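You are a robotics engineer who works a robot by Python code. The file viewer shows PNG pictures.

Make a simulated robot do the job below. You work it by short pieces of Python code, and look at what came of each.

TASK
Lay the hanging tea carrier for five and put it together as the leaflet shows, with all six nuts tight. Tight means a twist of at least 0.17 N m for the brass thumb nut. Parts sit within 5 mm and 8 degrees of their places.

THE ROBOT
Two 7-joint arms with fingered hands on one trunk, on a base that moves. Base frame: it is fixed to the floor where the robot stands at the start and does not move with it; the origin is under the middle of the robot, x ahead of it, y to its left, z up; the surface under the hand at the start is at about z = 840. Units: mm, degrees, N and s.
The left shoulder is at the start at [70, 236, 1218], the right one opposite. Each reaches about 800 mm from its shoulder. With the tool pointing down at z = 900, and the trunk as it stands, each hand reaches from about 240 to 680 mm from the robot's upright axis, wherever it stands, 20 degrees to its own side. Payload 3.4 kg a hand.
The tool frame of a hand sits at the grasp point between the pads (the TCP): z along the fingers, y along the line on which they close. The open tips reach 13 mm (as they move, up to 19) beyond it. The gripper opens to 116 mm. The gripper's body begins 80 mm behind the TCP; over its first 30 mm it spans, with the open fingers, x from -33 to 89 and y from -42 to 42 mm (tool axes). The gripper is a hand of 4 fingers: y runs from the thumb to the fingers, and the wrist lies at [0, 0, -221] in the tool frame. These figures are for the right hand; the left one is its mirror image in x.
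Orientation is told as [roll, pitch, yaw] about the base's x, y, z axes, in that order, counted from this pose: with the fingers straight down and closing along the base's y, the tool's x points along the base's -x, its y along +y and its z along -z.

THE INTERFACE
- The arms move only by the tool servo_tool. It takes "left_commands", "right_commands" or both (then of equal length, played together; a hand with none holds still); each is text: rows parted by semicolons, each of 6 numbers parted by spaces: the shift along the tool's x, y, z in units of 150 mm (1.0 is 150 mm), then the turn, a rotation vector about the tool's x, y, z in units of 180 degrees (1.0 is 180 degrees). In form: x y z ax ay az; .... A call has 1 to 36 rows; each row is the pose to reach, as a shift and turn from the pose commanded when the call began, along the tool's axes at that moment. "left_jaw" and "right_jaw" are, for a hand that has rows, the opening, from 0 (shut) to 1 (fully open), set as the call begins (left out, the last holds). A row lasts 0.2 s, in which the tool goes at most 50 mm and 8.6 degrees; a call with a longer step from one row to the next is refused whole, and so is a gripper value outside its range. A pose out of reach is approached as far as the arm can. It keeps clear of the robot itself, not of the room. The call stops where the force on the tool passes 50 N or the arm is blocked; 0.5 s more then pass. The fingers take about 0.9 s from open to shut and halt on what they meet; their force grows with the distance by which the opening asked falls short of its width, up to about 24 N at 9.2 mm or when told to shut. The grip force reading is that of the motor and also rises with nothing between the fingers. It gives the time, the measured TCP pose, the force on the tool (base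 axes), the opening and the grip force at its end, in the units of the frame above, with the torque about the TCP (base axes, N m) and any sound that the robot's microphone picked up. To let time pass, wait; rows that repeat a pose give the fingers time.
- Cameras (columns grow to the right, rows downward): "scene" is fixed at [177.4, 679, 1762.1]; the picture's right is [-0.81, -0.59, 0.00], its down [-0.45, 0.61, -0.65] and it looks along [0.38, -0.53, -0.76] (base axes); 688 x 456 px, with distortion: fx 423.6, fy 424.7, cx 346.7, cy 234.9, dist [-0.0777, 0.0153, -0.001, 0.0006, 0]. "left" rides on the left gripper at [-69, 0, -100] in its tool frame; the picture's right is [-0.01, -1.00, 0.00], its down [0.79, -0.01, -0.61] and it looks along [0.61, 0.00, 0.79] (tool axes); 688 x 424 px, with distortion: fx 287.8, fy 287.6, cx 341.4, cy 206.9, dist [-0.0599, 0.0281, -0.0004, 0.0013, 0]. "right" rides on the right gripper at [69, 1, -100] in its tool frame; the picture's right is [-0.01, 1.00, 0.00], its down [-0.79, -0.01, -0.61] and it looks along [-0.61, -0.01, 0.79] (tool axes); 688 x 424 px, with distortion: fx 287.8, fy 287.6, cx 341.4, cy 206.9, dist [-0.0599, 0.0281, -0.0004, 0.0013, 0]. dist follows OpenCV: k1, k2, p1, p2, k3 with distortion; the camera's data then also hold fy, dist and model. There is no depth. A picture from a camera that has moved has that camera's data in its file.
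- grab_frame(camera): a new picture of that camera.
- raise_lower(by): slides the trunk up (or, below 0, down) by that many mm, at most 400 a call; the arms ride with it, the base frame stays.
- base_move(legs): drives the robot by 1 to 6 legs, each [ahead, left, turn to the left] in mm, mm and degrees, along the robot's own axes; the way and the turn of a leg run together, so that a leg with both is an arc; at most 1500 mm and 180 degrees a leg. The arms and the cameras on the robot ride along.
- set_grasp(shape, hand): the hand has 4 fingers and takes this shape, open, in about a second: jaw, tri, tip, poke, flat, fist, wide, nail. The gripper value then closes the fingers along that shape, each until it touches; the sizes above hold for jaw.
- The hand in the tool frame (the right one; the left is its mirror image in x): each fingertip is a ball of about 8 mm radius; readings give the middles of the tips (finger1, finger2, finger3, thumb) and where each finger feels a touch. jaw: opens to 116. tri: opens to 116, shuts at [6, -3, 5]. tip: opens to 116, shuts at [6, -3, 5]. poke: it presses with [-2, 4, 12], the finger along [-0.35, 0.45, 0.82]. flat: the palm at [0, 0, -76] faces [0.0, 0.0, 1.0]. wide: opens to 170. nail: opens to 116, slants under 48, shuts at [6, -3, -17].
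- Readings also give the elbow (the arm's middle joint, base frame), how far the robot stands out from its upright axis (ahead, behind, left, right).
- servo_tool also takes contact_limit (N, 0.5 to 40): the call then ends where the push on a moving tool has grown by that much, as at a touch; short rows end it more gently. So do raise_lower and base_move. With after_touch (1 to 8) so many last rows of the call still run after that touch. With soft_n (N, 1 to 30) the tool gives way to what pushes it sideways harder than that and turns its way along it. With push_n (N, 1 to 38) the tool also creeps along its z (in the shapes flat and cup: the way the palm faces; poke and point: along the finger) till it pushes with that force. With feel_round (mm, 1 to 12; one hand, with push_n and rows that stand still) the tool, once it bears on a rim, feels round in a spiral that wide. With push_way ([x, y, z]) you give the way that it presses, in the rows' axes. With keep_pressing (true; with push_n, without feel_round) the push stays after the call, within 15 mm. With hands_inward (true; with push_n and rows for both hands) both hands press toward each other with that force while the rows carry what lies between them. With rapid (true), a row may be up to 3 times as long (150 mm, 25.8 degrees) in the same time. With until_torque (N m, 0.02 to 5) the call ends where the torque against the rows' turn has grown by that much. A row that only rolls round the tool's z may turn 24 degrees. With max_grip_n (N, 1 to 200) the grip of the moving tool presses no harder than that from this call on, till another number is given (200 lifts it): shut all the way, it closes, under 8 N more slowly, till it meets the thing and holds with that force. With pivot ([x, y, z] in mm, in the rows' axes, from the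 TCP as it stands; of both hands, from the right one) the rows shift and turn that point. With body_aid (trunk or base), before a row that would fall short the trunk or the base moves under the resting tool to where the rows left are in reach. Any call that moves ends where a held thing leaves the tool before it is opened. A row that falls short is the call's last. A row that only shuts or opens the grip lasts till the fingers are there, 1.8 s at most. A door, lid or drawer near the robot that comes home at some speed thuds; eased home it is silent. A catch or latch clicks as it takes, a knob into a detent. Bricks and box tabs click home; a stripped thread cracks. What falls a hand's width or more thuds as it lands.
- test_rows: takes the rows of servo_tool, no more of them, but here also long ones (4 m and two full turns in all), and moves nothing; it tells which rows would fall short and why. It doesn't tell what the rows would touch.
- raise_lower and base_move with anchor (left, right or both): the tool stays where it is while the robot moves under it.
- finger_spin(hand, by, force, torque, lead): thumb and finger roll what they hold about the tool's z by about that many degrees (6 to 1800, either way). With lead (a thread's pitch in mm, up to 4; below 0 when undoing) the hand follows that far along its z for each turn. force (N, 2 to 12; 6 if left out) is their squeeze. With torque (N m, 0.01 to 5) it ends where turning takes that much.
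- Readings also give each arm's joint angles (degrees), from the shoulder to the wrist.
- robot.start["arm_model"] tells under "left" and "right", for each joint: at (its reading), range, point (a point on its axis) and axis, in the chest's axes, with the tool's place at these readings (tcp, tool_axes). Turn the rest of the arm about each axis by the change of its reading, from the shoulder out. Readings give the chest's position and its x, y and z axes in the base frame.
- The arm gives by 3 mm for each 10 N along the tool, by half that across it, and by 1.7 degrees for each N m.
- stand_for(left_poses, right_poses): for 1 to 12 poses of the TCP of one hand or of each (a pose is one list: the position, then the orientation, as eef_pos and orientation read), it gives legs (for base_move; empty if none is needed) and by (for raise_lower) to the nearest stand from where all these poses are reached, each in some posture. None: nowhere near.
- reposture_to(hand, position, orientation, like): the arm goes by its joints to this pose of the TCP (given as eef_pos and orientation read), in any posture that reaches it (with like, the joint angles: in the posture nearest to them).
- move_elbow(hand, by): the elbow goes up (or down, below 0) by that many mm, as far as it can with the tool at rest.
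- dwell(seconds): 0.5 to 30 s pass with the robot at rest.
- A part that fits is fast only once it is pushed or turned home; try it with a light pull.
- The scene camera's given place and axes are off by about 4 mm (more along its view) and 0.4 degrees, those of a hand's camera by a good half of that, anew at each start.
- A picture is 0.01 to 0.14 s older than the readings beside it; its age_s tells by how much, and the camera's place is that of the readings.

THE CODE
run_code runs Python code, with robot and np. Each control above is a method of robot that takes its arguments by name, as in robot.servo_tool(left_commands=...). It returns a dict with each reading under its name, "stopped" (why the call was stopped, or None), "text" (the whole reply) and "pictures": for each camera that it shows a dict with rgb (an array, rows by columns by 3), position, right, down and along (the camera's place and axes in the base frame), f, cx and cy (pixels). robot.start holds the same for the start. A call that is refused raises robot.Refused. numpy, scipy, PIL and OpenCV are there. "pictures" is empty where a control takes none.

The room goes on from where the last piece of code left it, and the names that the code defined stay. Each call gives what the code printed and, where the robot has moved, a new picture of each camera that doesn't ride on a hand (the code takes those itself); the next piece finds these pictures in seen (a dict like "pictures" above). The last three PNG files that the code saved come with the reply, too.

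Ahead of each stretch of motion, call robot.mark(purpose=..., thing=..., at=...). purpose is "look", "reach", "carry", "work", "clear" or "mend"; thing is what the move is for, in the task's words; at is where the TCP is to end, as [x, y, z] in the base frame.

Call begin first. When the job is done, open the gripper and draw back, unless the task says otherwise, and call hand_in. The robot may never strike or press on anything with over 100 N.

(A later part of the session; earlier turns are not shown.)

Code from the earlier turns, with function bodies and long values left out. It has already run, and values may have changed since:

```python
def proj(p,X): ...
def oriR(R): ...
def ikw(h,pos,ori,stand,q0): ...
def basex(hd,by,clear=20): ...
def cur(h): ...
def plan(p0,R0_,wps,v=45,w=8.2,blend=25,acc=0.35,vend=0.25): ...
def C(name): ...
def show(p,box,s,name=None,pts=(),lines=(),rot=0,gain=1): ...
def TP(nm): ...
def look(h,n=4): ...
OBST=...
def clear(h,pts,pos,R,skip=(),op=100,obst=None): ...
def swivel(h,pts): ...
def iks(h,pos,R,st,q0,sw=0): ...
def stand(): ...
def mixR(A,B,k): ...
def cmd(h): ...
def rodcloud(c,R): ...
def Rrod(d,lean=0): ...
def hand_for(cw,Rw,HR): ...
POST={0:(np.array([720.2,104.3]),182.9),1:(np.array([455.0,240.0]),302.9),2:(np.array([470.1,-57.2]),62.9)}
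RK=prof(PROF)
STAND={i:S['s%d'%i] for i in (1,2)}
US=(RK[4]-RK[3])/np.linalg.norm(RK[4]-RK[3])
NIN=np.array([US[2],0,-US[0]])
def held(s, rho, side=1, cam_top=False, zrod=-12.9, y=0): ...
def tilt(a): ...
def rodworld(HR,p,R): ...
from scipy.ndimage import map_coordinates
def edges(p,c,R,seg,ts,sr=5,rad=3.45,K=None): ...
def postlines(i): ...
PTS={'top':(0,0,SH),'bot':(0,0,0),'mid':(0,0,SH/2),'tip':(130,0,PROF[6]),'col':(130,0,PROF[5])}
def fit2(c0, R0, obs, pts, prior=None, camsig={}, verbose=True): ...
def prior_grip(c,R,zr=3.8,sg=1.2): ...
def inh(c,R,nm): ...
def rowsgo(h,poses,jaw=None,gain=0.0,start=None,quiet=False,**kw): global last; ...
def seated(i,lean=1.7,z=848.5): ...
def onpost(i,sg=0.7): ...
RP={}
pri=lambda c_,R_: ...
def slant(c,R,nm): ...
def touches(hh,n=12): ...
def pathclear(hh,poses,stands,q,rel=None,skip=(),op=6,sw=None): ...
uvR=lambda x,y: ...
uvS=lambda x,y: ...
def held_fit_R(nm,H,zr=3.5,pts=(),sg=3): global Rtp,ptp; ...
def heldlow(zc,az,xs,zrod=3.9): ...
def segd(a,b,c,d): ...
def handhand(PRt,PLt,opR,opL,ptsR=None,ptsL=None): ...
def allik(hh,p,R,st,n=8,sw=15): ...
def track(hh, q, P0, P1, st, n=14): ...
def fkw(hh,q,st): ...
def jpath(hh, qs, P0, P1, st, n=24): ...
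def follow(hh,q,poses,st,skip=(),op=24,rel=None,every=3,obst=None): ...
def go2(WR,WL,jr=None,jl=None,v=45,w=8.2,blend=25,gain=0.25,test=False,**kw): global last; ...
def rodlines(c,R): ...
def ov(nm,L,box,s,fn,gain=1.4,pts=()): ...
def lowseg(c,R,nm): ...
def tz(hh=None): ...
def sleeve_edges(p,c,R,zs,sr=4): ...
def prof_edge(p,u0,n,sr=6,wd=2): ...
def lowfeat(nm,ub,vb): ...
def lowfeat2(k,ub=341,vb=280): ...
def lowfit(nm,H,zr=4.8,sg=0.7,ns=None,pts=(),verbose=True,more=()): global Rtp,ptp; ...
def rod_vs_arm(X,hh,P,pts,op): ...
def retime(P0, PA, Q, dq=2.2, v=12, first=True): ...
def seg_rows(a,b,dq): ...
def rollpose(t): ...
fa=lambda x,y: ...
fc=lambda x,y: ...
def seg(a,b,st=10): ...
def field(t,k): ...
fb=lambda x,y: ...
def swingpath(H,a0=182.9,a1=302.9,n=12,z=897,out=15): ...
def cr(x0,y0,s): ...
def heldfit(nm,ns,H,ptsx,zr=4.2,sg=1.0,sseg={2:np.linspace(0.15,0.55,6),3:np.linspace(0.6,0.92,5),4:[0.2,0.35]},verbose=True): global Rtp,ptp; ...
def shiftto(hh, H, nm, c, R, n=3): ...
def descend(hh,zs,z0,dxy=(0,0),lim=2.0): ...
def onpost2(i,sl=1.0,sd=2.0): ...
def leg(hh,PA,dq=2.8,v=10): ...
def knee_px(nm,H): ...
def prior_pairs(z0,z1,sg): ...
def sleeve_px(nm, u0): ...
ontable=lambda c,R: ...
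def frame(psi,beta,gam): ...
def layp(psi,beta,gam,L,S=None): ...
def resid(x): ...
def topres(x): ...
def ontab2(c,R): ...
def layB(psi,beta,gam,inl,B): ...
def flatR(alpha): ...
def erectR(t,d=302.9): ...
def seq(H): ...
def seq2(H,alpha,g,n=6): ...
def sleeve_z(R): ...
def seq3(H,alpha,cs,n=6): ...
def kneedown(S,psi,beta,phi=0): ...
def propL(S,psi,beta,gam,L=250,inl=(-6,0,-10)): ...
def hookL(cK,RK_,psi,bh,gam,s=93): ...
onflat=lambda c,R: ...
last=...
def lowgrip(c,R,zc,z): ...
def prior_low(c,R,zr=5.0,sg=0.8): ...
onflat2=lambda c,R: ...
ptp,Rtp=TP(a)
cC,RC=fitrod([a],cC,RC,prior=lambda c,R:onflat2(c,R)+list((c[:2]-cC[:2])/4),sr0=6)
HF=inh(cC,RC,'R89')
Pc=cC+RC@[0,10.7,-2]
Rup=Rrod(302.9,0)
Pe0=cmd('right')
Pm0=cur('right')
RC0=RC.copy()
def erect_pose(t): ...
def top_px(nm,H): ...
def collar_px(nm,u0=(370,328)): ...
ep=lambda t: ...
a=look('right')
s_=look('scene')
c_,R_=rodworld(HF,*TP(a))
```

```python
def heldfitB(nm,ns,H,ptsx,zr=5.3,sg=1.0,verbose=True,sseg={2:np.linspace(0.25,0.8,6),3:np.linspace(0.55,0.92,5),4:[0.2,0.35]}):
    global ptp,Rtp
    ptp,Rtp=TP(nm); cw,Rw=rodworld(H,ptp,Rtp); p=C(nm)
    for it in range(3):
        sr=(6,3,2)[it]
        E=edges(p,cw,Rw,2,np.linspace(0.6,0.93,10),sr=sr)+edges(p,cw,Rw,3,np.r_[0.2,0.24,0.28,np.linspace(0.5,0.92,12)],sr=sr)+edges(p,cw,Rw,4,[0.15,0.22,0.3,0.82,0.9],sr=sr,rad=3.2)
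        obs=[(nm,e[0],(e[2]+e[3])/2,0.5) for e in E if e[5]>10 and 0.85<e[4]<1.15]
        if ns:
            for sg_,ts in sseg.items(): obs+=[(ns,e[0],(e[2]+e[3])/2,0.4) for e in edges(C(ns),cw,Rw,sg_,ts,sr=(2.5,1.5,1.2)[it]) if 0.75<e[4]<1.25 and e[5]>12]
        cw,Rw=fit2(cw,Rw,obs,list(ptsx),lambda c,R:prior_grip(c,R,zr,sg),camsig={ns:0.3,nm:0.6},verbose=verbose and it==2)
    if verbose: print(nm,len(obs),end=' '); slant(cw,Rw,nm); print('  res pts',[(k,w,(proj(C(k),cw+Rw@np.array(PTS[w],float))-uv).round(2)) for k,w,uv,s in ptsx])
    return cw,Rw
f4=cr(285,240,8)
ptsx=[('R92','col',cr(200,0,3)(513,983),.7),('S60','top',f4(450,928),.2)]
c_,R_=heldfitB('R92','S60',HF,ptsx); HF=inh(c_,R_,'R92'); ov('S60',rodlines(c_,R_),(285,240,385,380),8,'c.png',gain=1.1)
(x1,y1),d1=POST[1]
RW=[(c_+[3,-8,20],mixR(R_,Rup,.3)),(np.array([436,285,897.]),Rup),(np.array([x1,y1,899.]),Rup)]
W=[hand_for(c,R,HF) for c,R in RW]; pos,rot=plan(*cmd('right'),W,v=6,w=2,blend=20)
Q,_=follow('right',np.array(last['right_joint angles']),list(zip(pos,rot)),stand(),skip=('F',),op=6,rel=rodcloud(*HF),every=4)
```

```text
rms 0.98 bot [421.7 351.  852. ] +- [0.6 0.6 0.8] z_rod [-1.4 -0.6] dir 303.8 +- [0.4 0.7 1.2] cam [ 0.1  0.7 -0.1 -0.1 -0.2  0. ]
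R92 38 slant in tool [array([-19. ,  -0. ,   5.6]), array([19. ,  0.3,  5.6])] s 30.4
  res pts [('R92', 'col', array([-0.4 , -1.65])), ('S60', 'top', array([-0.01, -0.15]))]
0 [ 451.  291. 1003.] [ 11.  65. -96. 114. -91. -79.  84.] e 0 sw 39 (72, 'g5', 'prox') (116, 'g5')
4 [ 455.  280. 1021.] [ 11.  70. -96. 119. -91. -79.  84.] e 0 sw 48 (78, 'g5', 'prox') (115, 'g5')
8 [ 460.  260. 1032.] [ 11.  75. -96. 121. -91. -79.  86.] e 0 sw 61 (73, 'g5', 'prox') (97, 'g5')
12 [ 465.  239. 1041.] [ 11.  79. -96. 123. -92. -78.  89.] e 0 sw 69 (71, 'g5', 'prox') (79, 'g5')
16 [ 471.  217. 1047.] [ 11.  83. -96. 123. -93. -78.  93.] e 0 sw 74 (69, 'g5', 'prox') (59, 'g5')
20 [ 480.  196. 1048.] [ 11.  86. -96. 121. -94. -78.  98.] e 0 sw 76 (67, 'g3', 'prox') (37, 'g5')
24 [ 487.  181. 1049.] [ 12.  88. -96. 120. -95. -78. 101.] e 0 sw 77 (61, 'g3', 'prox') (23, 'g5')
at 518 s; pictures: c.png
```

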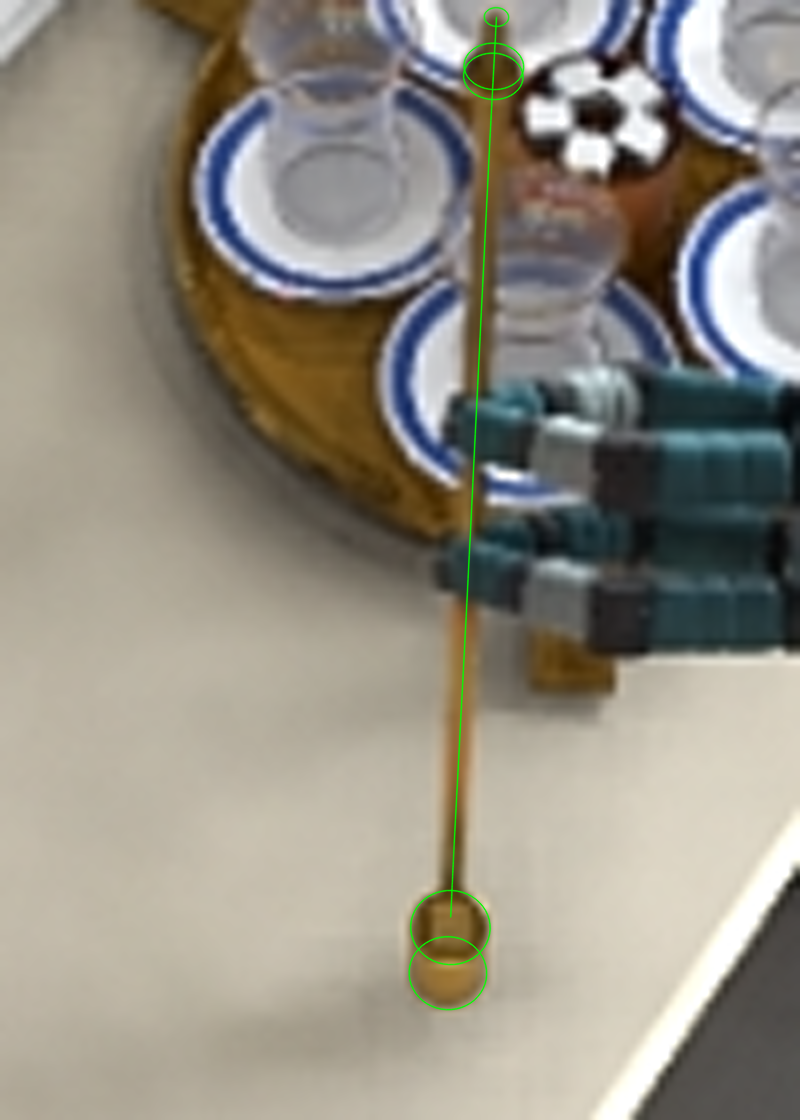

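```python
import inspect
robot.mark(purpose='carry',thing='second arm onto the left post',at=[486.5,181,1048.7])
leg('right',list(zip(pos,rot)),dq=2,v=7)
nm=look('right'); ns=look('scene'); print(nm,ns)
cw,Rw=rodworld(HF,*TP(nm)); print(cw, Rw.round(3))
print(collar_px(nm) if True else None)
print(proj(C(ns),cw+Rw@np.array(PTS['top'],float)))
print(PTS)
```

```text
22 rows
t 522.4 stopped None base [74.0, 387.0, 19.9] chest z 1366.8
right [484.7, 180.1, 1049.4] [87.1, -47.8, -57.5] F [0.4, 0.4, -1.8] T [-0.01, 0.0, 0.0] w 2.6 g 14.1 q [10.0, 88.2, -94.8, 119.5, -95.2, -78.6, 101.8]
  err [-1.84 -0.81  0.69]
right touch z at -x [4.2, 5.2] at +x [4.8, 5.1] mean 4.82 w 2.6 g 14.1
   predicted q [ 12.  88. -96. 120. -95. -78. 101.]
R93 S61
[454.42 240.68 899.69] [[ 0.54  0.84 -0.01]
 [-0.84  0.54 -0.  ]
 [ 0.    0.01  1.  ]]
[370.9 326. ]
[357.48 301.95]
{'top': (0, 0, 30.0), 'bot': (0, 0, 0), 'mid': (0, 0, 15.0), 'tip': (130, 0, np.float64(266.9681696619292)), 'col': (130, 0, np.float64(245.7145555287373))}
at 522 s; pictures: scene
```

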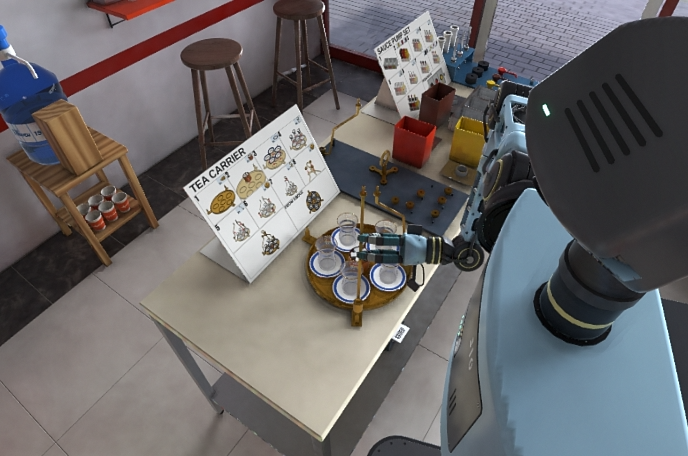

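```python
ov(ns,rodlines(cw,Rw)+postlines(1),(335,280,385,335),16,'a.png',1.5)
show(C(ns),(335,280,385,335),16,'b.png',gain=1.5)
ov(nm,rodlines(cw,Rw)+postlines(1),(0,0,688,424),2,'c.png',1.2)
```

```text
at 522 s; pictures: a.png, b.png, c.png
```

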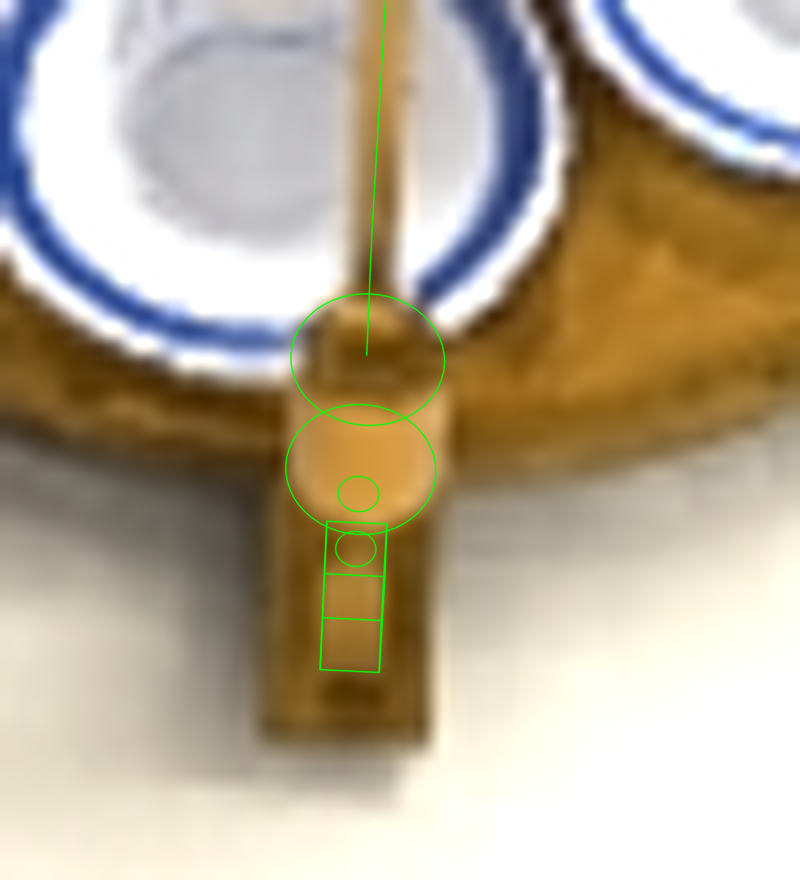

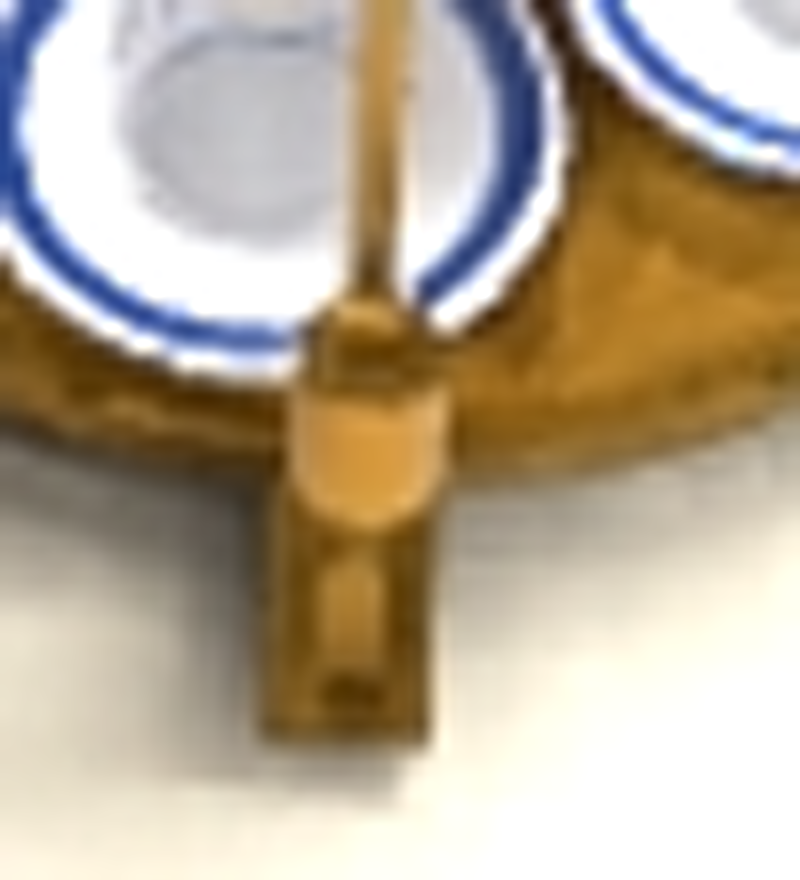

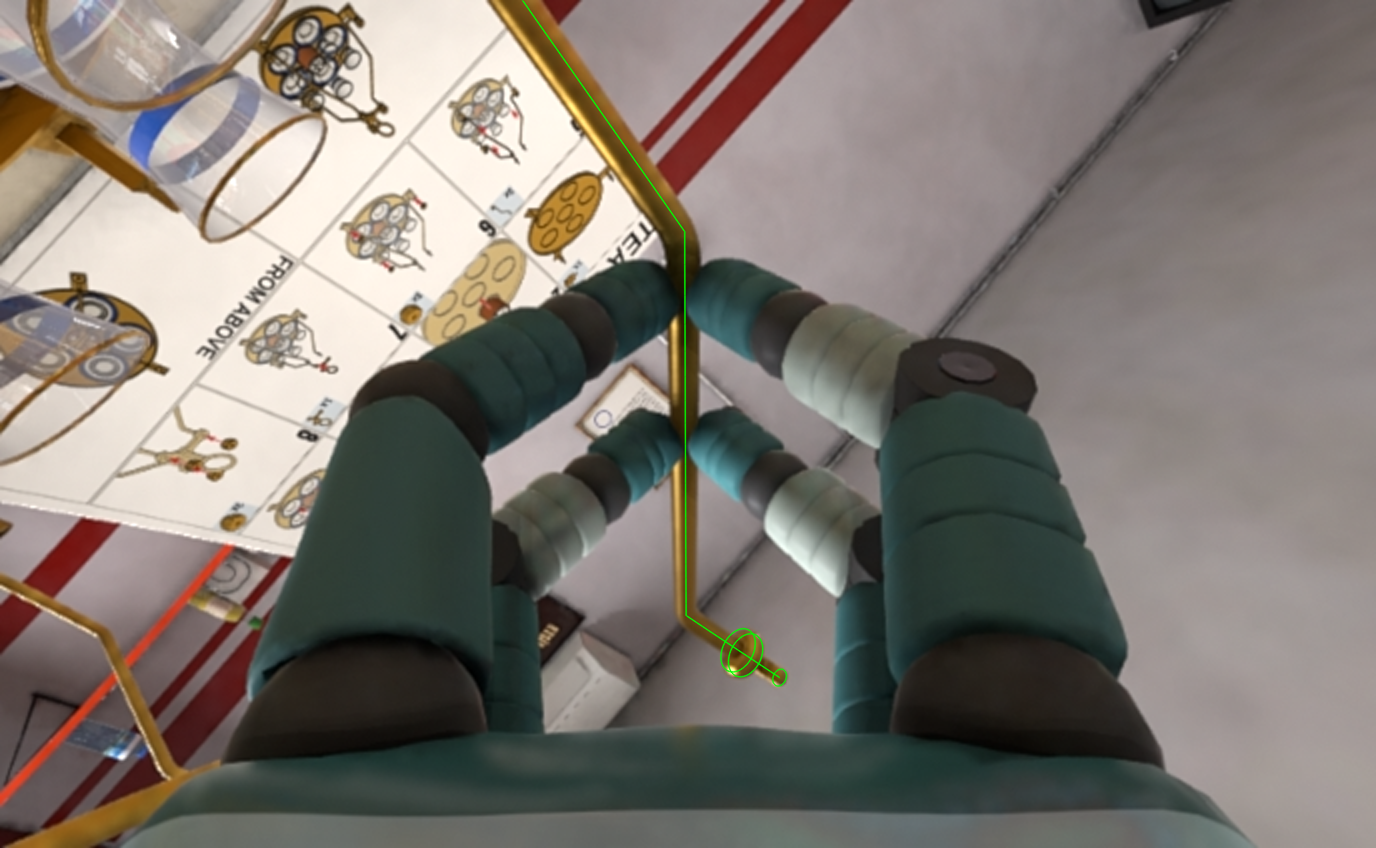

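```python
f=cr(335,280,16)
ptsx=[(nm,'col',np.array(collar_px(nm)),.7),(ns,'top',f(371,355),.2)]
cw,Rw=heldfitB(nm,ns,HF,ptsx)
print(cw,Rw.round(3)); print('post',POST[1], 'diff',cw[:2]-POST[1][0], 'dir',np.degrees(np.arctan2(Rw[1,0],Rw[0,0]))%360)
ov(ns,rodlines(cw,Rw)+postlines(1),(335,180,385,335),7,'a.png',1.5)
ov(ns,rodlines(cw,Rw)+postlines(1),(335,280,385,335),16,'b.png',1.5)
print(seated(1))
```

```text
rms 0.46 bot [454.  239.5 900.1] +- [0.6 0.6 0.7] z_rod [0.1 0.1] dir 302.8 +- [0.4 0.6 1.2] cam [-0.1  0.4 -0.2 -0.  -0.1  0. ]
R93 37 slant in tool [array([-19. ,  -0.2,   5.8]), array([19. ,  0.1,  5.6])] s 29.7
  res pts [('R93', 'col', array([-0.95, -0.78])), ('S61', 'top', array([ 0.11, -0.13]))]
[454.02 239.49 900.06] [[ 0.54  0.84  0.  ]
 [-0.84  0.54  0.  ]
 [ 0.   -0.    1.  ]]
post (array([455., 240.]), 302.9) diff [-0.98 -0.51] dir 302.78111970885305
(array([455. , 240. , 848.5]), array([[ 0.54,  0.84,  0.02],
       [-0.84,  0.54, -0.02],
       [-0.03,  0.  ,  1.  ]]))
at 522 s; pictures: a.png, b.png
```

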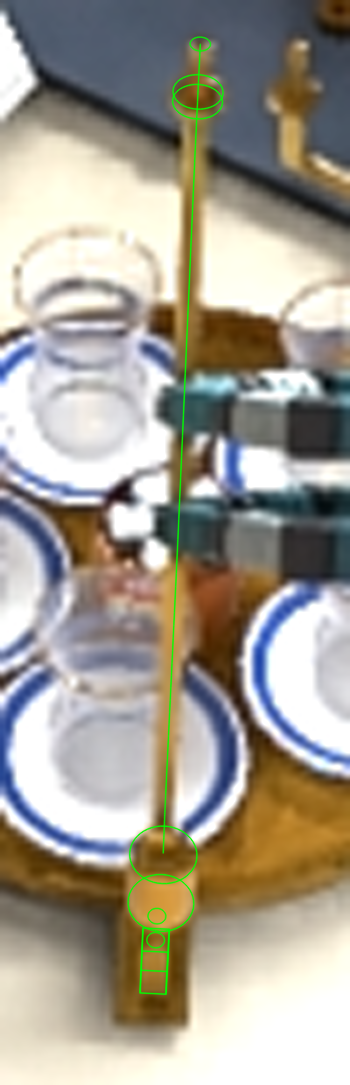

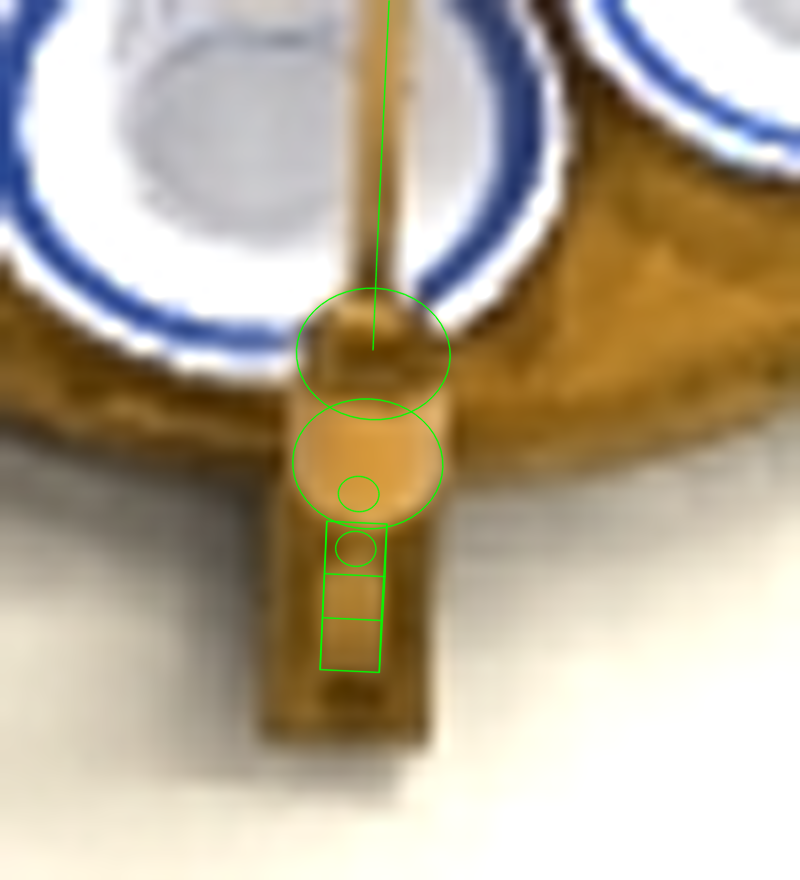

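```python
HF=inh(cw,Rw,nm)
robot.mark(purpose='carry',thing='second arm onto the left post',at=[485.6,180.6,998])
rows=shiftto('right',HF,nm,np.array([455.0,240.0,894.5]),Rrod(302.9,0.3),n=2)
pc,Rc=rows[-1]
rows+=[(pc+[0,0,z-894.5],Rc) for z in (892,889.5,887,884.5,882,879)]
rowsgo('right',rows,contact_limit=2.0); tz('right')
nm=look('right'); ns=look('scene'); cw,Rw=rodworld(HF,*TP(nm)); print(nm,ns,cw,collar_px(nm))
ov(ns,rodlines(cw,Rw)+postlines(1),(335,280,385,335),16,'a.png',1.5)
show(C(ns),(335,280,385,335),16,'b.png',gain=1.5);
```

```text
t 524.6 stopped None base [74.0, 387.0, 19.9] chest z 1366.8
right [487.1, 178.2, 1026.2] [87.1, -47.5, -57.5] F [0.6, 0.2, -0.7] T [0.07, 0.03, 0.0] w 2.7 g 13.6 q [9.6, 84.0, -94.7, 114.2, -95.3, -79.2, 103.0]
  err [-0.78 -2.38 -1.05]
right touch z at -x [5.3, 4.3] at +x [5.1, 5.2] mean 4.97 w 2.7 g 13.6
R94 S62 [455.7  237.96 877.85] [368.8 325.9]
at 525 s; pictures: scene, a.png, b.png
```

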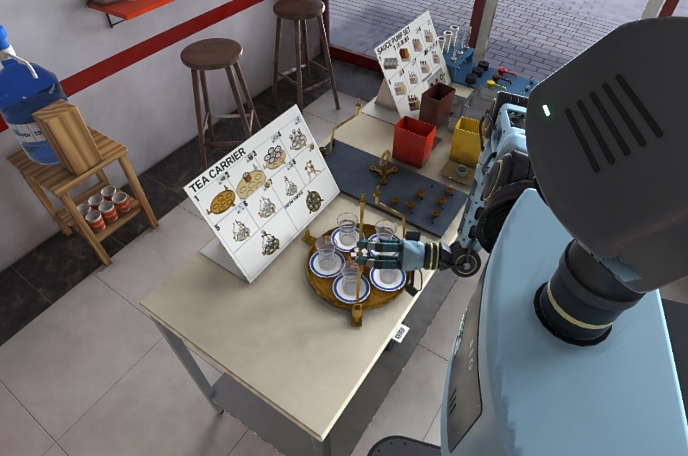

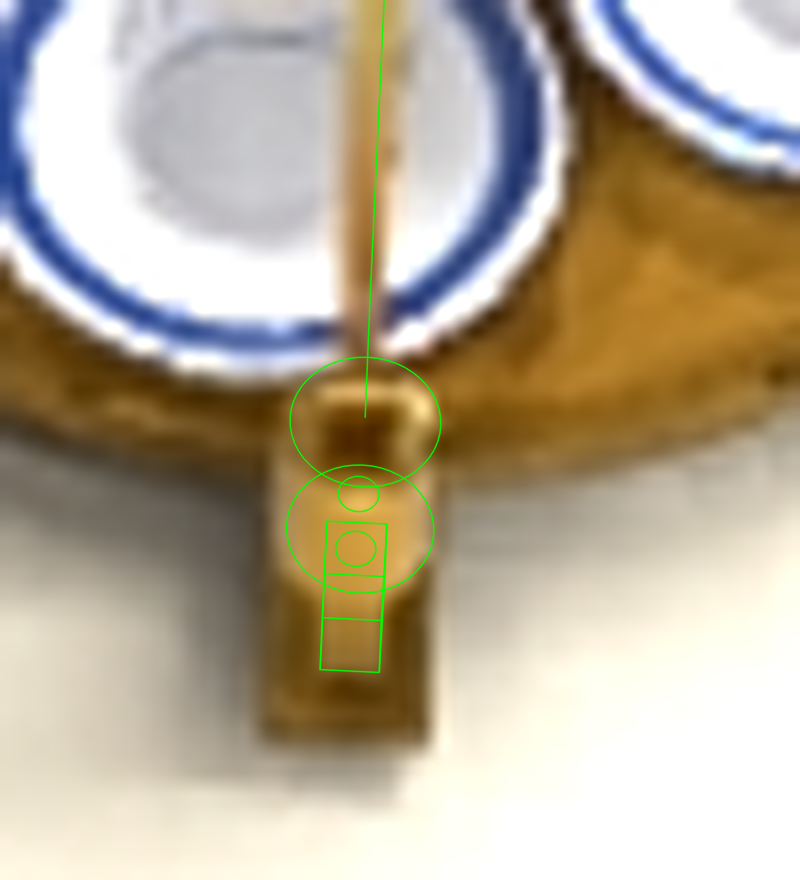

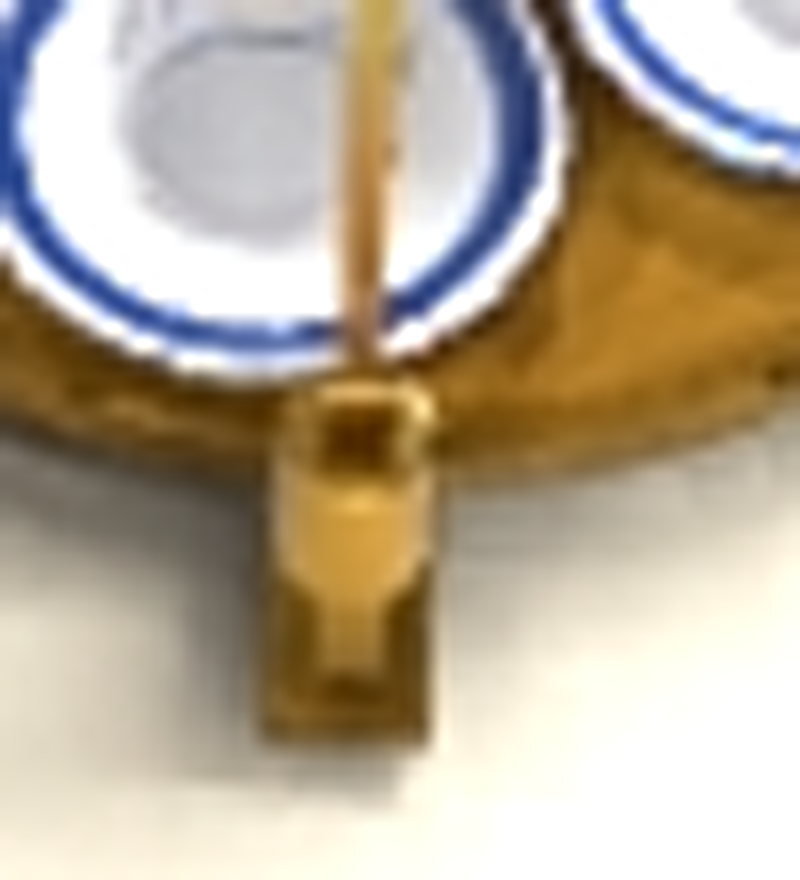

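```python
descend('right',[877,875,873,871,868,865,861,857,853,850.5,849],877.85,dxy=(-0.5,1.7),lim=2.2); tz('right')
nm=look('right'); ns=look('scene'); cw,Rw=rodworld(HF,*TP(nm)); print(nm,ns,cw,collar_px(nm))
ov(ns,rodlines(cw,Rw)+postlines(1),(335,280,385,335),16,'a.png',1.5)
show(C(ns),(335,280,385,335),16,'b.png',gain=1.5);
ov(nm,rodlines(cw,Rw)+postlines(1),(0,0,688,424),2,'c.png',1.2);
```

```text
t 527.3 stopped None base [74.0, 387.0, 19.9] chest z 1366.8
right [486.7, 181.2, 998.9] [87.0, -47.6, -57.5] F [1.4, -0.7, -0.8] T [-0.04, 0.01, 0.03] w 2.7 g 14.3 q [8.8, 78.3, -94.6, 107.6, -95.4, -79.9, 103.9]
  err [-0.68 -1.08  0.5 ]
right touch z at -x [5.8, 5.4] at +x [4.4, 5.4] mean 5.25 w 2.7 g 14.3
R95 S63 [455.59 240.14 850.03] [369.3 324.9]
at 527 s; pictures: scene, a.png, b.png, c.png
```

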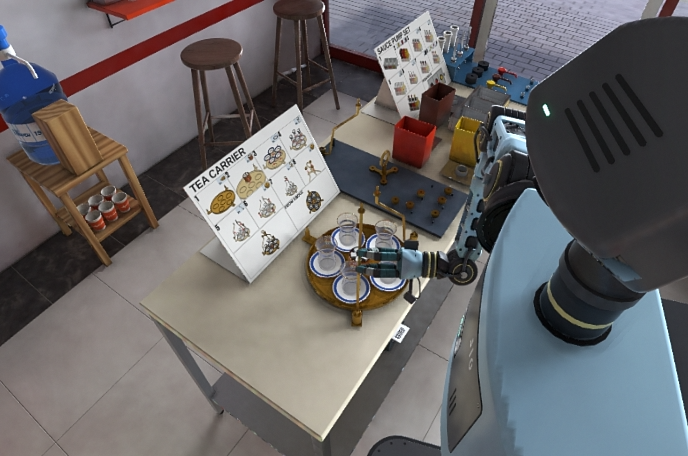

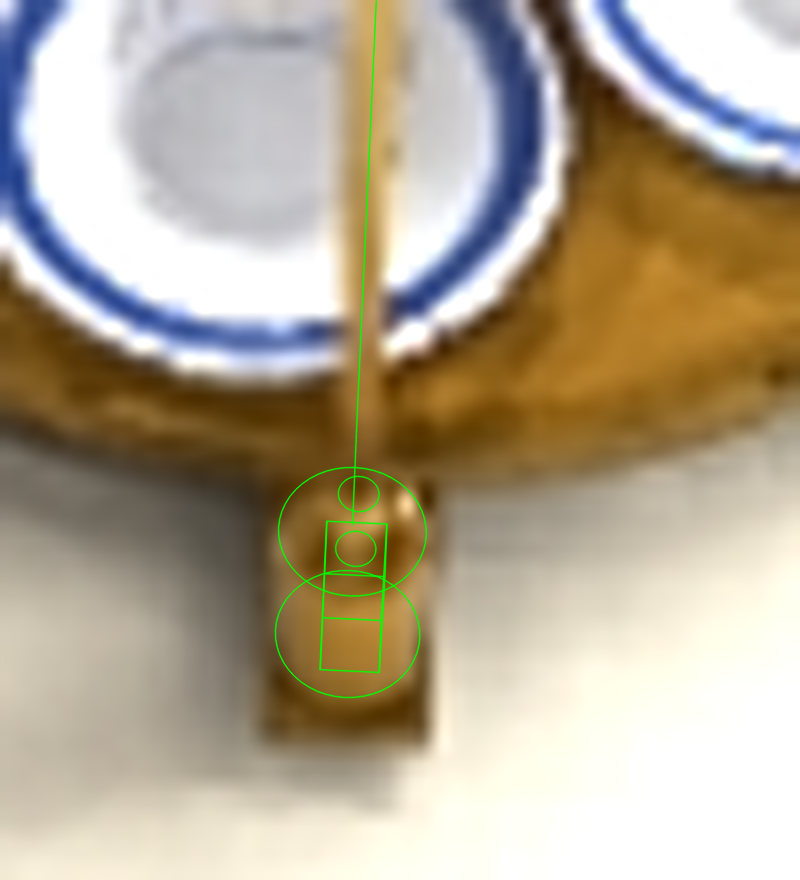

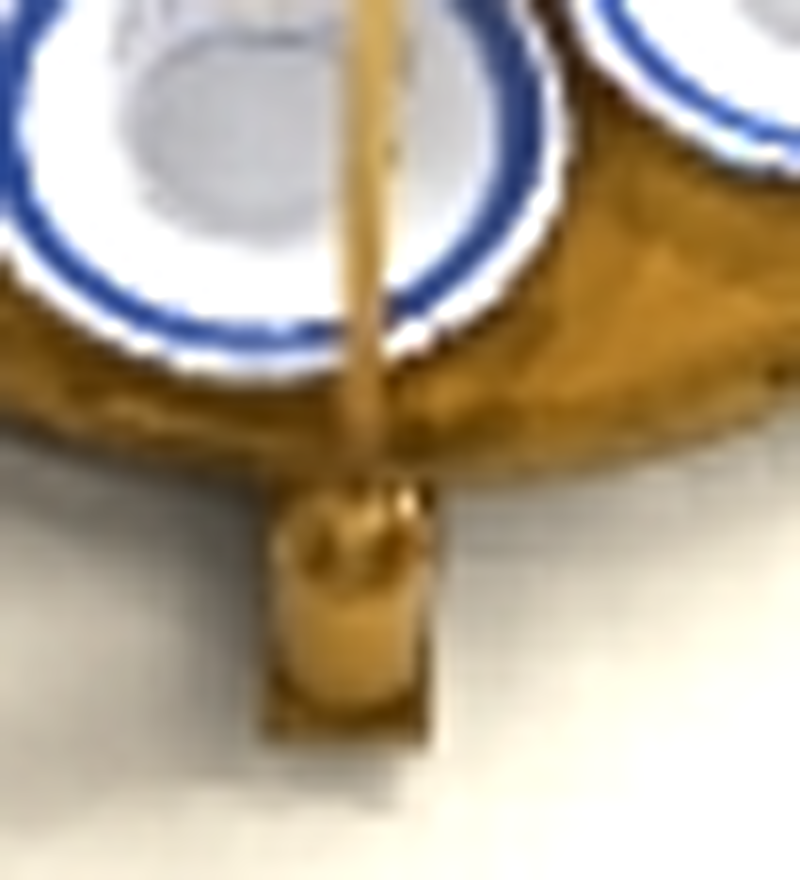

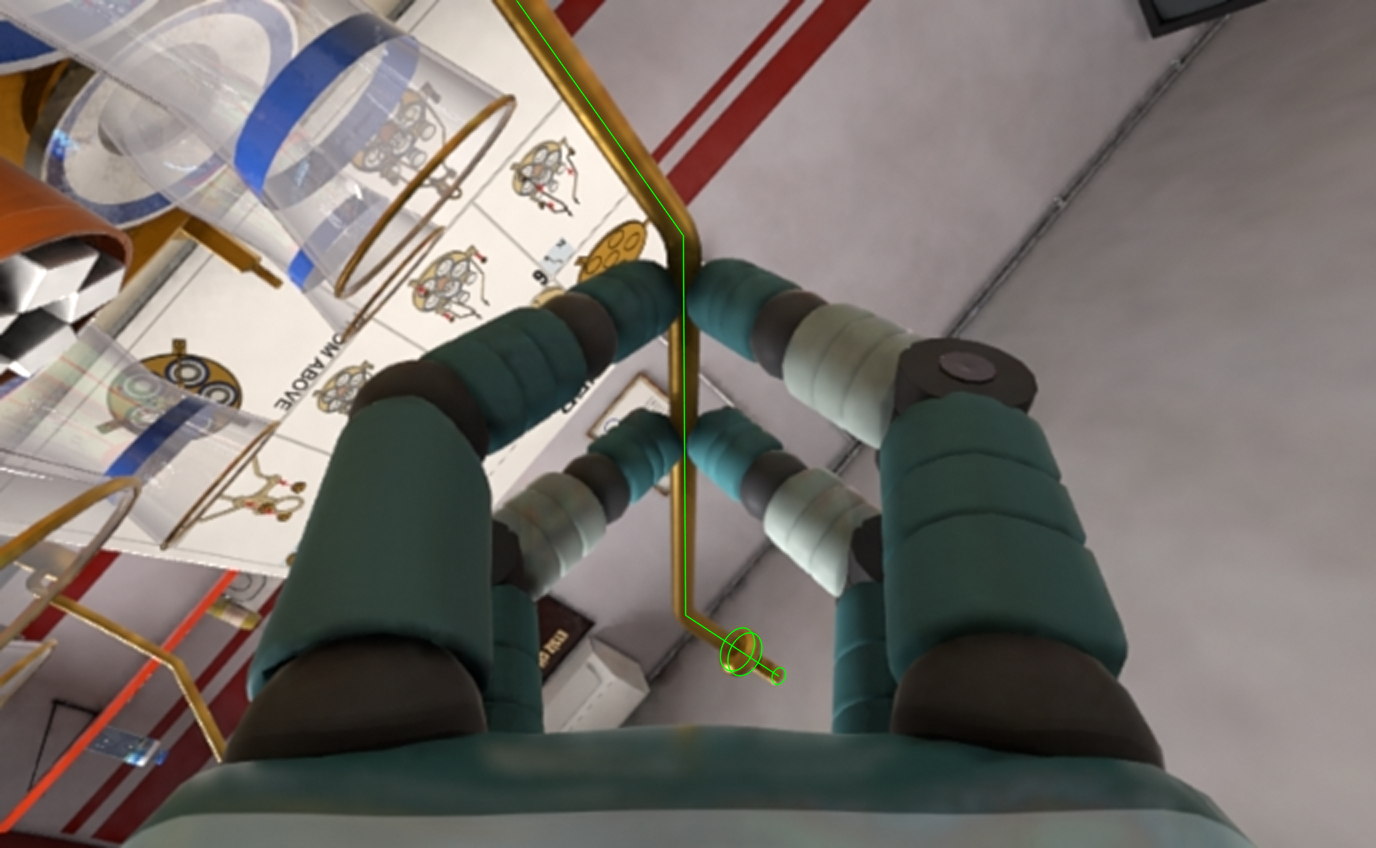

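```python
print({k:np.shape(v) for k,v in OBST.items()})
print(cur('right')[1].round(2))
```

```text
{'leaf1': (1265, 3), 'leaf1s': (1265, 3), 'leaf2': (1290, 3), 'leaf2s': (315, 3), 'red': (656, 3), 'brown': (816, 3), 'yellow': (774, 3), 'rod2': (162, 3), 'hub': (216, 3), 'g1': (216, 3), 'g2': (216, 3), 'g3': (216, 3), 'g4': (216, 3), 'g5': (216, 3), 'pot': (120, 3), 'P2': (161, 3), 'F': (166, 3)}
[[-0.36 -0.35  0.86]
 [ 0.57  0.65  0.5 ]
 [-0.74  0.67 -0.04]]
at 527 s; pictures: none, as the robot has not moved
```

```python
print(RK)
OBST.pop('F',None)
RP[1]=seated(1,1.3,849.3); OBST['P1']=rodcloud(*RP[1])
print(STAND[2])
H2=held(42,0,-1,True,4.3)
c2,R2=STAND[2]
Ppick=hand_for(c2,R2,H2); Pseat=hand_for(*seated(0,0.5,849.3),H2)
print(Ppick[0],oriR(Ppick[1]),Pseat[0])
for st in [(129,-380,70,1300),(129,-380,70,1366),(120,-380,60,1300),(110,-400,45,1300),(135,-330,80,1300),(110,-450,50,1300)]:
    print(st,'basex',round(basex(st[2],st[1])))
    for P,sk in ((Ppick,('rod2',)),(Pseat,('rod2',))):
        for sw in (20,45):
            q,e,pts=ikw('right',*P,st,[45,65,-110,55,-105,-70,-110]); q,e,pts=iks('right',*P,st,q,sw)
            print('   ',q.round(),round(e),'sw',round(swivel('right',pts)),clear('right',pts,*P,sk,30))
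```

```text
[[ 10.     0.    15.  ]
 [ 27.     0.    15.  ]
 [ 30.73   0.    19.  ]
 [ 46.25   0.   127.23]
 [130.     0.   218.  ]
 [130.     0.   266.97]]
(array([ 912.63, -206.01,  852.15]), array([[-1.  ,  0.05, -0.03],
       [-0.05, -1.  ,  0.  ],
       [-0.03,  0.  ,  1.  ]]))
[ 833.28 -213.86 1007.84] [89.87 45.51  2.64] [ 644.41   96.16 1006.74]
(129, -380, 70, 1300) basex 129
    [ -23.   67.   -7.   46. -164.  -75.  -83.] 0 sw 20 [(19, 'leaf2', 'wrist'), (22, 'leaf2s', 'wrist'), (56, 'red', 'fore')]
    [ -10.   76.  -42.   46. -139.  -80.  -91.] 0 sw 45 [(19, 'leaf2', 'wrist'), (22, 'leaf2s', 'wrist'), (62, 'red', 'fore')]
    [  55.   61.  -97.   77. -103.  -40. -131.] 0 sw 20 [(18, 'g2', 'prox'), (40, 'g4', 'dist'), (58, 'hub', 'wrist')]
    [  81.   53. -139.   77.  -82.  -55. -132.] 0 sw 45 [(18, 'g2', 'prox'), (40, 'g4', 'dist'), (58, 'hub', 'wrist')]
(129, -380, 70, 1366) basex 129
    [  21.   51. -144.    4.  -66.  -96.  -83.] 13 sw -62 [(22, 'leaf2', 'wrist'), (25, 'leaf2s', 'wrist'), (46, 'red', 'fore')]
    [  21.   51. -144.    4.  -66.  -96.  -83.] 13 sw -62 [(22, 'leaf2', 'wrist'), (25, 'leaf2s', 'wrist'), (46, 'red', 'fore')]
    [  45.   50.  -93.   59. -111.  -47. -124.] 0 sw 20 [(18, 'g2', 'prox'), (40, 'g4', 'dist'), (58, 'hub', 'wrist')]
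    [  64.   46. -128.   59.  -88.  -58. -126.] 0 sw 45 [(18, 'g2', 'prox'), (40, 'g4', 'dist'), (58, 'hub', 'wrist')]
(120, -380, 60, 1300) basex 121
    [  23.   65.  -54.   37. -161.  -75.  -81.] 0 sw 20 [(19, 'leaf2', 'wrist'), (22, 'leaf2s', 'wrist'), (54, 'red', 'fore')]
    [  43.   67.  -96.   37. -135.  -79.  -88.] 0 sw 45 [(19, 'leaf2', 'wrist'), (22, 'leaf2s', 'wrist'), (58, 'red', 'fore')]
    [  63.   44. -105.   64. -108.  -39. -122.] 0 sw 19 [(18, 'g2', 'prox'), (40, 'g4', 'dist'), (58, 'hub', 'wrist')]
    [  79.   36. -138.   64.  -84.  -52. -124.] 0 sw 45 [(18, 'g2', 'prox'), (40, 'g4', 'dist'), (58, 'hub', 'wrist')]
(110, -400, 45, 1300) basex 118
    [  57.   32. -128.    4. -120.  -82.  -76.] 18 sw -124 [(25, 'leaf2', 'wrist'), (28, 'leaf2s', 'wrist'), (38, 'red', 'fore')]
    [  57.   32. -128.    4. -120.  -82.  -76.] 18 sw -124 [(25, 'leaf2', 'wrist'), (28, 'leaf2s', 'wrist'), (38, 'red', 'fore')]
    [  66.    3. -129.   18. -108.  -46.  -94.] 14 sw 36 [(18, 'g2', 'prox'), (40, 'g4', 'dist'), (62, 'g1', 'prox')]
    [  66.    3. -129.   18. -108.  -46.  -94.] 14 sw 36 [(18, 'g2', 'prox'), (40, 'g4', 'dist'), (62, 'g1', 'prox')]
(135, -330, 80, 1300) basex 139
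    [ -50.   59.   14.   39. -160.  -89.  -84.] 0 sw 31 [(19, 'leaf2', 'wrist'), (22, 'leaf2s', 'wrist'), (52, 'red', 'fore')]
    [ -51.   64.    2.   39. -146.  -91.  -88.] 0 sw 46 [(19, 'leaf2', 'wrist'), (22, 'leaf2s', 'wrist'), (56, 'red', 'fore')]
    [ -18.   75.  -26.   93. -113.  -41. -132.] 0 sw 20 [(18, 'g2', 'prox'), (40, 'g4', 'dist'), (58, 'hub', 'wrist')]
    [  78.   80. -136.   93.  -91.  -58. -137.] 0 sw 45 [(18, 'g2', 'prox'), (40, 'g4', 'dist'), (58, 'hub', 'wrist')]
(110, -450, 50, 1300) basex 120
    [  56.   33. -128.    3. -117.  -80.  -75.] 15 sw -122 [(24, 'leaf2', 'wrist'), (26, 'leaf2s', 'wrist'), (39, 'red', 'fore')]
    [  56.   33. -128.    3. -117.  -80.  -75.] 15 sw -122 [(24, 'leaf2', 'wrist'), (26, 'leaf2s', 'wrist'), (39, 'red', 'fore')]
    [  68.    3. -129.   17. -104.  -43.  -94.] 33 sw 37 [(18, 'g2', 'prox'), (40, 'g4', 'dist'), (62, 'g1', 'prox')]
    [  68.    3. -129.   17. -104.  -43.  -94.] 33 sw 37 [(18, 'g2', 'prox'), (40, 'g4', 'dist'), (62, 'g1', 'prox')]
at 527 s; pictures: none, as the robot has not moved
```

```python
print(NIN,US)
for k in ('leaf2','leaf2s','red','brown','leaf1','leaf1s','yellow'): O=OBST[k]; print(k,O.min(0).round(),O.max(0).round())
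O=OBST['leaf2']; print(O[O[:,1]>-530][::6].round())
st=(129,-380,70,1300)
for rho in (-20,-10,0,10,20):
    H_=held(42,rho,-1,True,4.3); P=hand_for(c2,R2,H_); Ps=hand_for(*seated(0,0.5,849.3),H_)
    print('rho',rho,'z',P[1][:,2].round(2))
    for nm_,PP in (('pre',(P[0]-28*P[1][:,2],P[1])),('pick',P),('mid',(P[0]+[-190,16,45],P[1])),('seat',Ps)):
        q,e,pts=ikw('right',*PP,st,[45,65,-110,55,-105,-70,-110]); q,e,pts=iks('right',*PP,st,q,45)
        print('   ',nm_,q.round(),round(e),'sw',round(swivel('right',pts)),clear('right',pts,*PP,('rod2',),30))
L=[]
for k in ('leaf2','red','brown'): L.append(OBST[k])
show(C(ns),(330,0,560,200),6,'a.png',pts=[proj(C(ns),l[::3]) for l in L]);
```

```text
[ 0.73  0.   -0.68] [0.68 0.   0.73]
leaf2 [ 775. -940.  845.] [ 935. -511. 1105.]
leaf2s [ 775. -520.  843.] [ 970. -513. 1080.]
red [ 610. -422.  842.] [ 723. -344.  975.]
brown [ 625. -660.  842.] [ 740. -550.  978.]
leaf1 [ 742. -103.  845.] [ 903.  321. 1105.]
leaf1s [ 748. -103.  845.] [ 909.  321. 1102.]
yellow [ 440. -550.  842.] [ 560. -460.  975.]
[[ 775. -515.  845.]
 [ 790. -515.  872.]
 [ 805. -514.  899.]
 [ 820. -514.  926.]
 [ 835. -513.  953.]
 [ 849. -513.  979.]
 [ 864. -513. 1006.]
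 [ 879. -512. 1033.]
 [ 894. -512. 1060.]
 [ 909. -511. 1087.]]
rho -20 z [0.2  0.95 0.24]
    pre [ -22.   70.  -33.   53. -120.  -83. -105.] 0 sw 46 [(2, 'red', 'fore'), (16, 'leaf2', 'wrist'), (19, 'leaf2s', 'wrist')]
    pick [ -15.   72.  -39.   54. -118.  -80. -106.] 0 sw 45 [(-4, 'red', 'fore'), (38, 'leaf2', 'wrist'), (42, 'leaf2s', 'wrist')]
    mid [  66.   97. -141.  111. -102.  -85. -147.] 0 sw 63 [(-33, 'red', 'wrist'), (8, 'yellow', 'wrist'), (54, 'hub', 'back')]
    seat [  71.   44. -134.   73.  -63.  -75. -145.] 0 sw 44 [(2, 'g2', 'palm'), (34, 'g4', 'dist'), (44, 'g1', 'neck')]
rho -10 z [0.08 0.99 0.12]
    pre [ -24.   72.  -28.   49. -132.  -82.  -97.] 0 sw 45 [(0, 'leaf2', 'wrist'), (3, 'leaf2s', 'wrist'), (35, 'red', 'fore')]
    pick [ -16.   74.  -37.   51. -129.  -79.  -98.] 0 sw 45 [(25, 'leaf2', 'wrist'), (28, 'leaf2s', 'wrist'), (29, 'red', 'fore')]
    mid [  84.  113. -146.  112. -122.  -63. -133.] 0 sw 45 [(-8, 'red', 'wrist'), (33, 'yellow', 'wrist'), (60, 'hub', 'prox')]
    seat [  76.   49. -137.   76.  -71.  -65. -140.] 0 sw 45 [(11, 'g2', 'prox'), (38, 'g4', 'dist'), (57, 'hub', 'wrist')]
rho 0 z [-0.05  1.   -0.  ]
    pre [ -18.   75.  -33.   44. -141.  -83.  -89.] 0 sw 45 [(-7, 'leaf2', 'wrist'), (-4, 'leaf2s', 'wrist'), (68, 'red', 'fore')]
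    pick [ -10.   76.  -42.   46. -139.  -80.  -91.] 0 sw 45 [(19, 'leaf2', 'wrist'), (22, 'leaf2s', 'wrist'), (62, 'red', 'fore')]
    mid [  72.  114. -132.  112. -131.  -57. -123.] 0 sw 45 [(18, 'red', 'wrist'), (62, 'hub', 'prox'), (68, 'yellow', 'wrist')]
    seat [  81.   53. -139.   77.  -82.  -55. -132.] 0 sw 45 [(18, 'g2', 'prox'), (40, 'g4', 'dist'), (58, 'hub', 'wrist')]
rho 10 z [-0.17  0.98 -0.12]
    pre [  -1.   76.  -49.   34. -150.  -88.  -82.] 0 sw 45 [(-5, 'leaf2', 'wrist'), (-3, 'leaf2s', 'wrist'), (81, 'red', 'prox')]
    pick [   6.   77.  -56.   39. -148.  -83.  -84.] 0 sw 45 [(22, 'leaf2', 'wrist'), (24, 'leaf2s', 'wrist'), (80, 'hub', 'prox')]
    mid [  62.  114. -118.  110. -140.  -54. -112.] 0 sw 45 [(45, 'red', 'wrist'), (64, 'hub', 'prox'), (107, 'yellow', 'wrist')]
    seat [  86.   55. -141.   75.  -97.  -47. -119.] 0 sw 45 [(20, 'g2', 'prox'), (43, 'g4', 'dist'), (69, 'g1', 'prox')]
rho 20 z [-0.29  0.93 -0.24]
    pre [  36.   68. -119.   11. -124. -101.  -76.] 1 sw 154 [(7, 'leaf2', 'wrist'), (8, 'leaf2s', 'wrist'), (90, 'red', 'prox')]
    pick [  26.   74.  -76.   26. -157.  -90.  -77.] 0 sw 45 [(32, 'leaf2', 'wrist'), (34, 'leaf2s', 'wrist'), (90, 'hub', 'prox')]
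    mid [  52.  114. -105.  108. -150.  -53.  -99.] 0 sw 45 [(68, 'hub', 'prox'), (70, 'red', 'back'), (135, 'brown', 'wrist')]
    seat [  90.   55. -142.   71. -116.  -43. -101.] 0 sw 45 [(24, 'g2', 'prox'), (46, 'g4', 'dist'), (77, 'g1', 'prox')]
at 527 s; pictures: a.png
```

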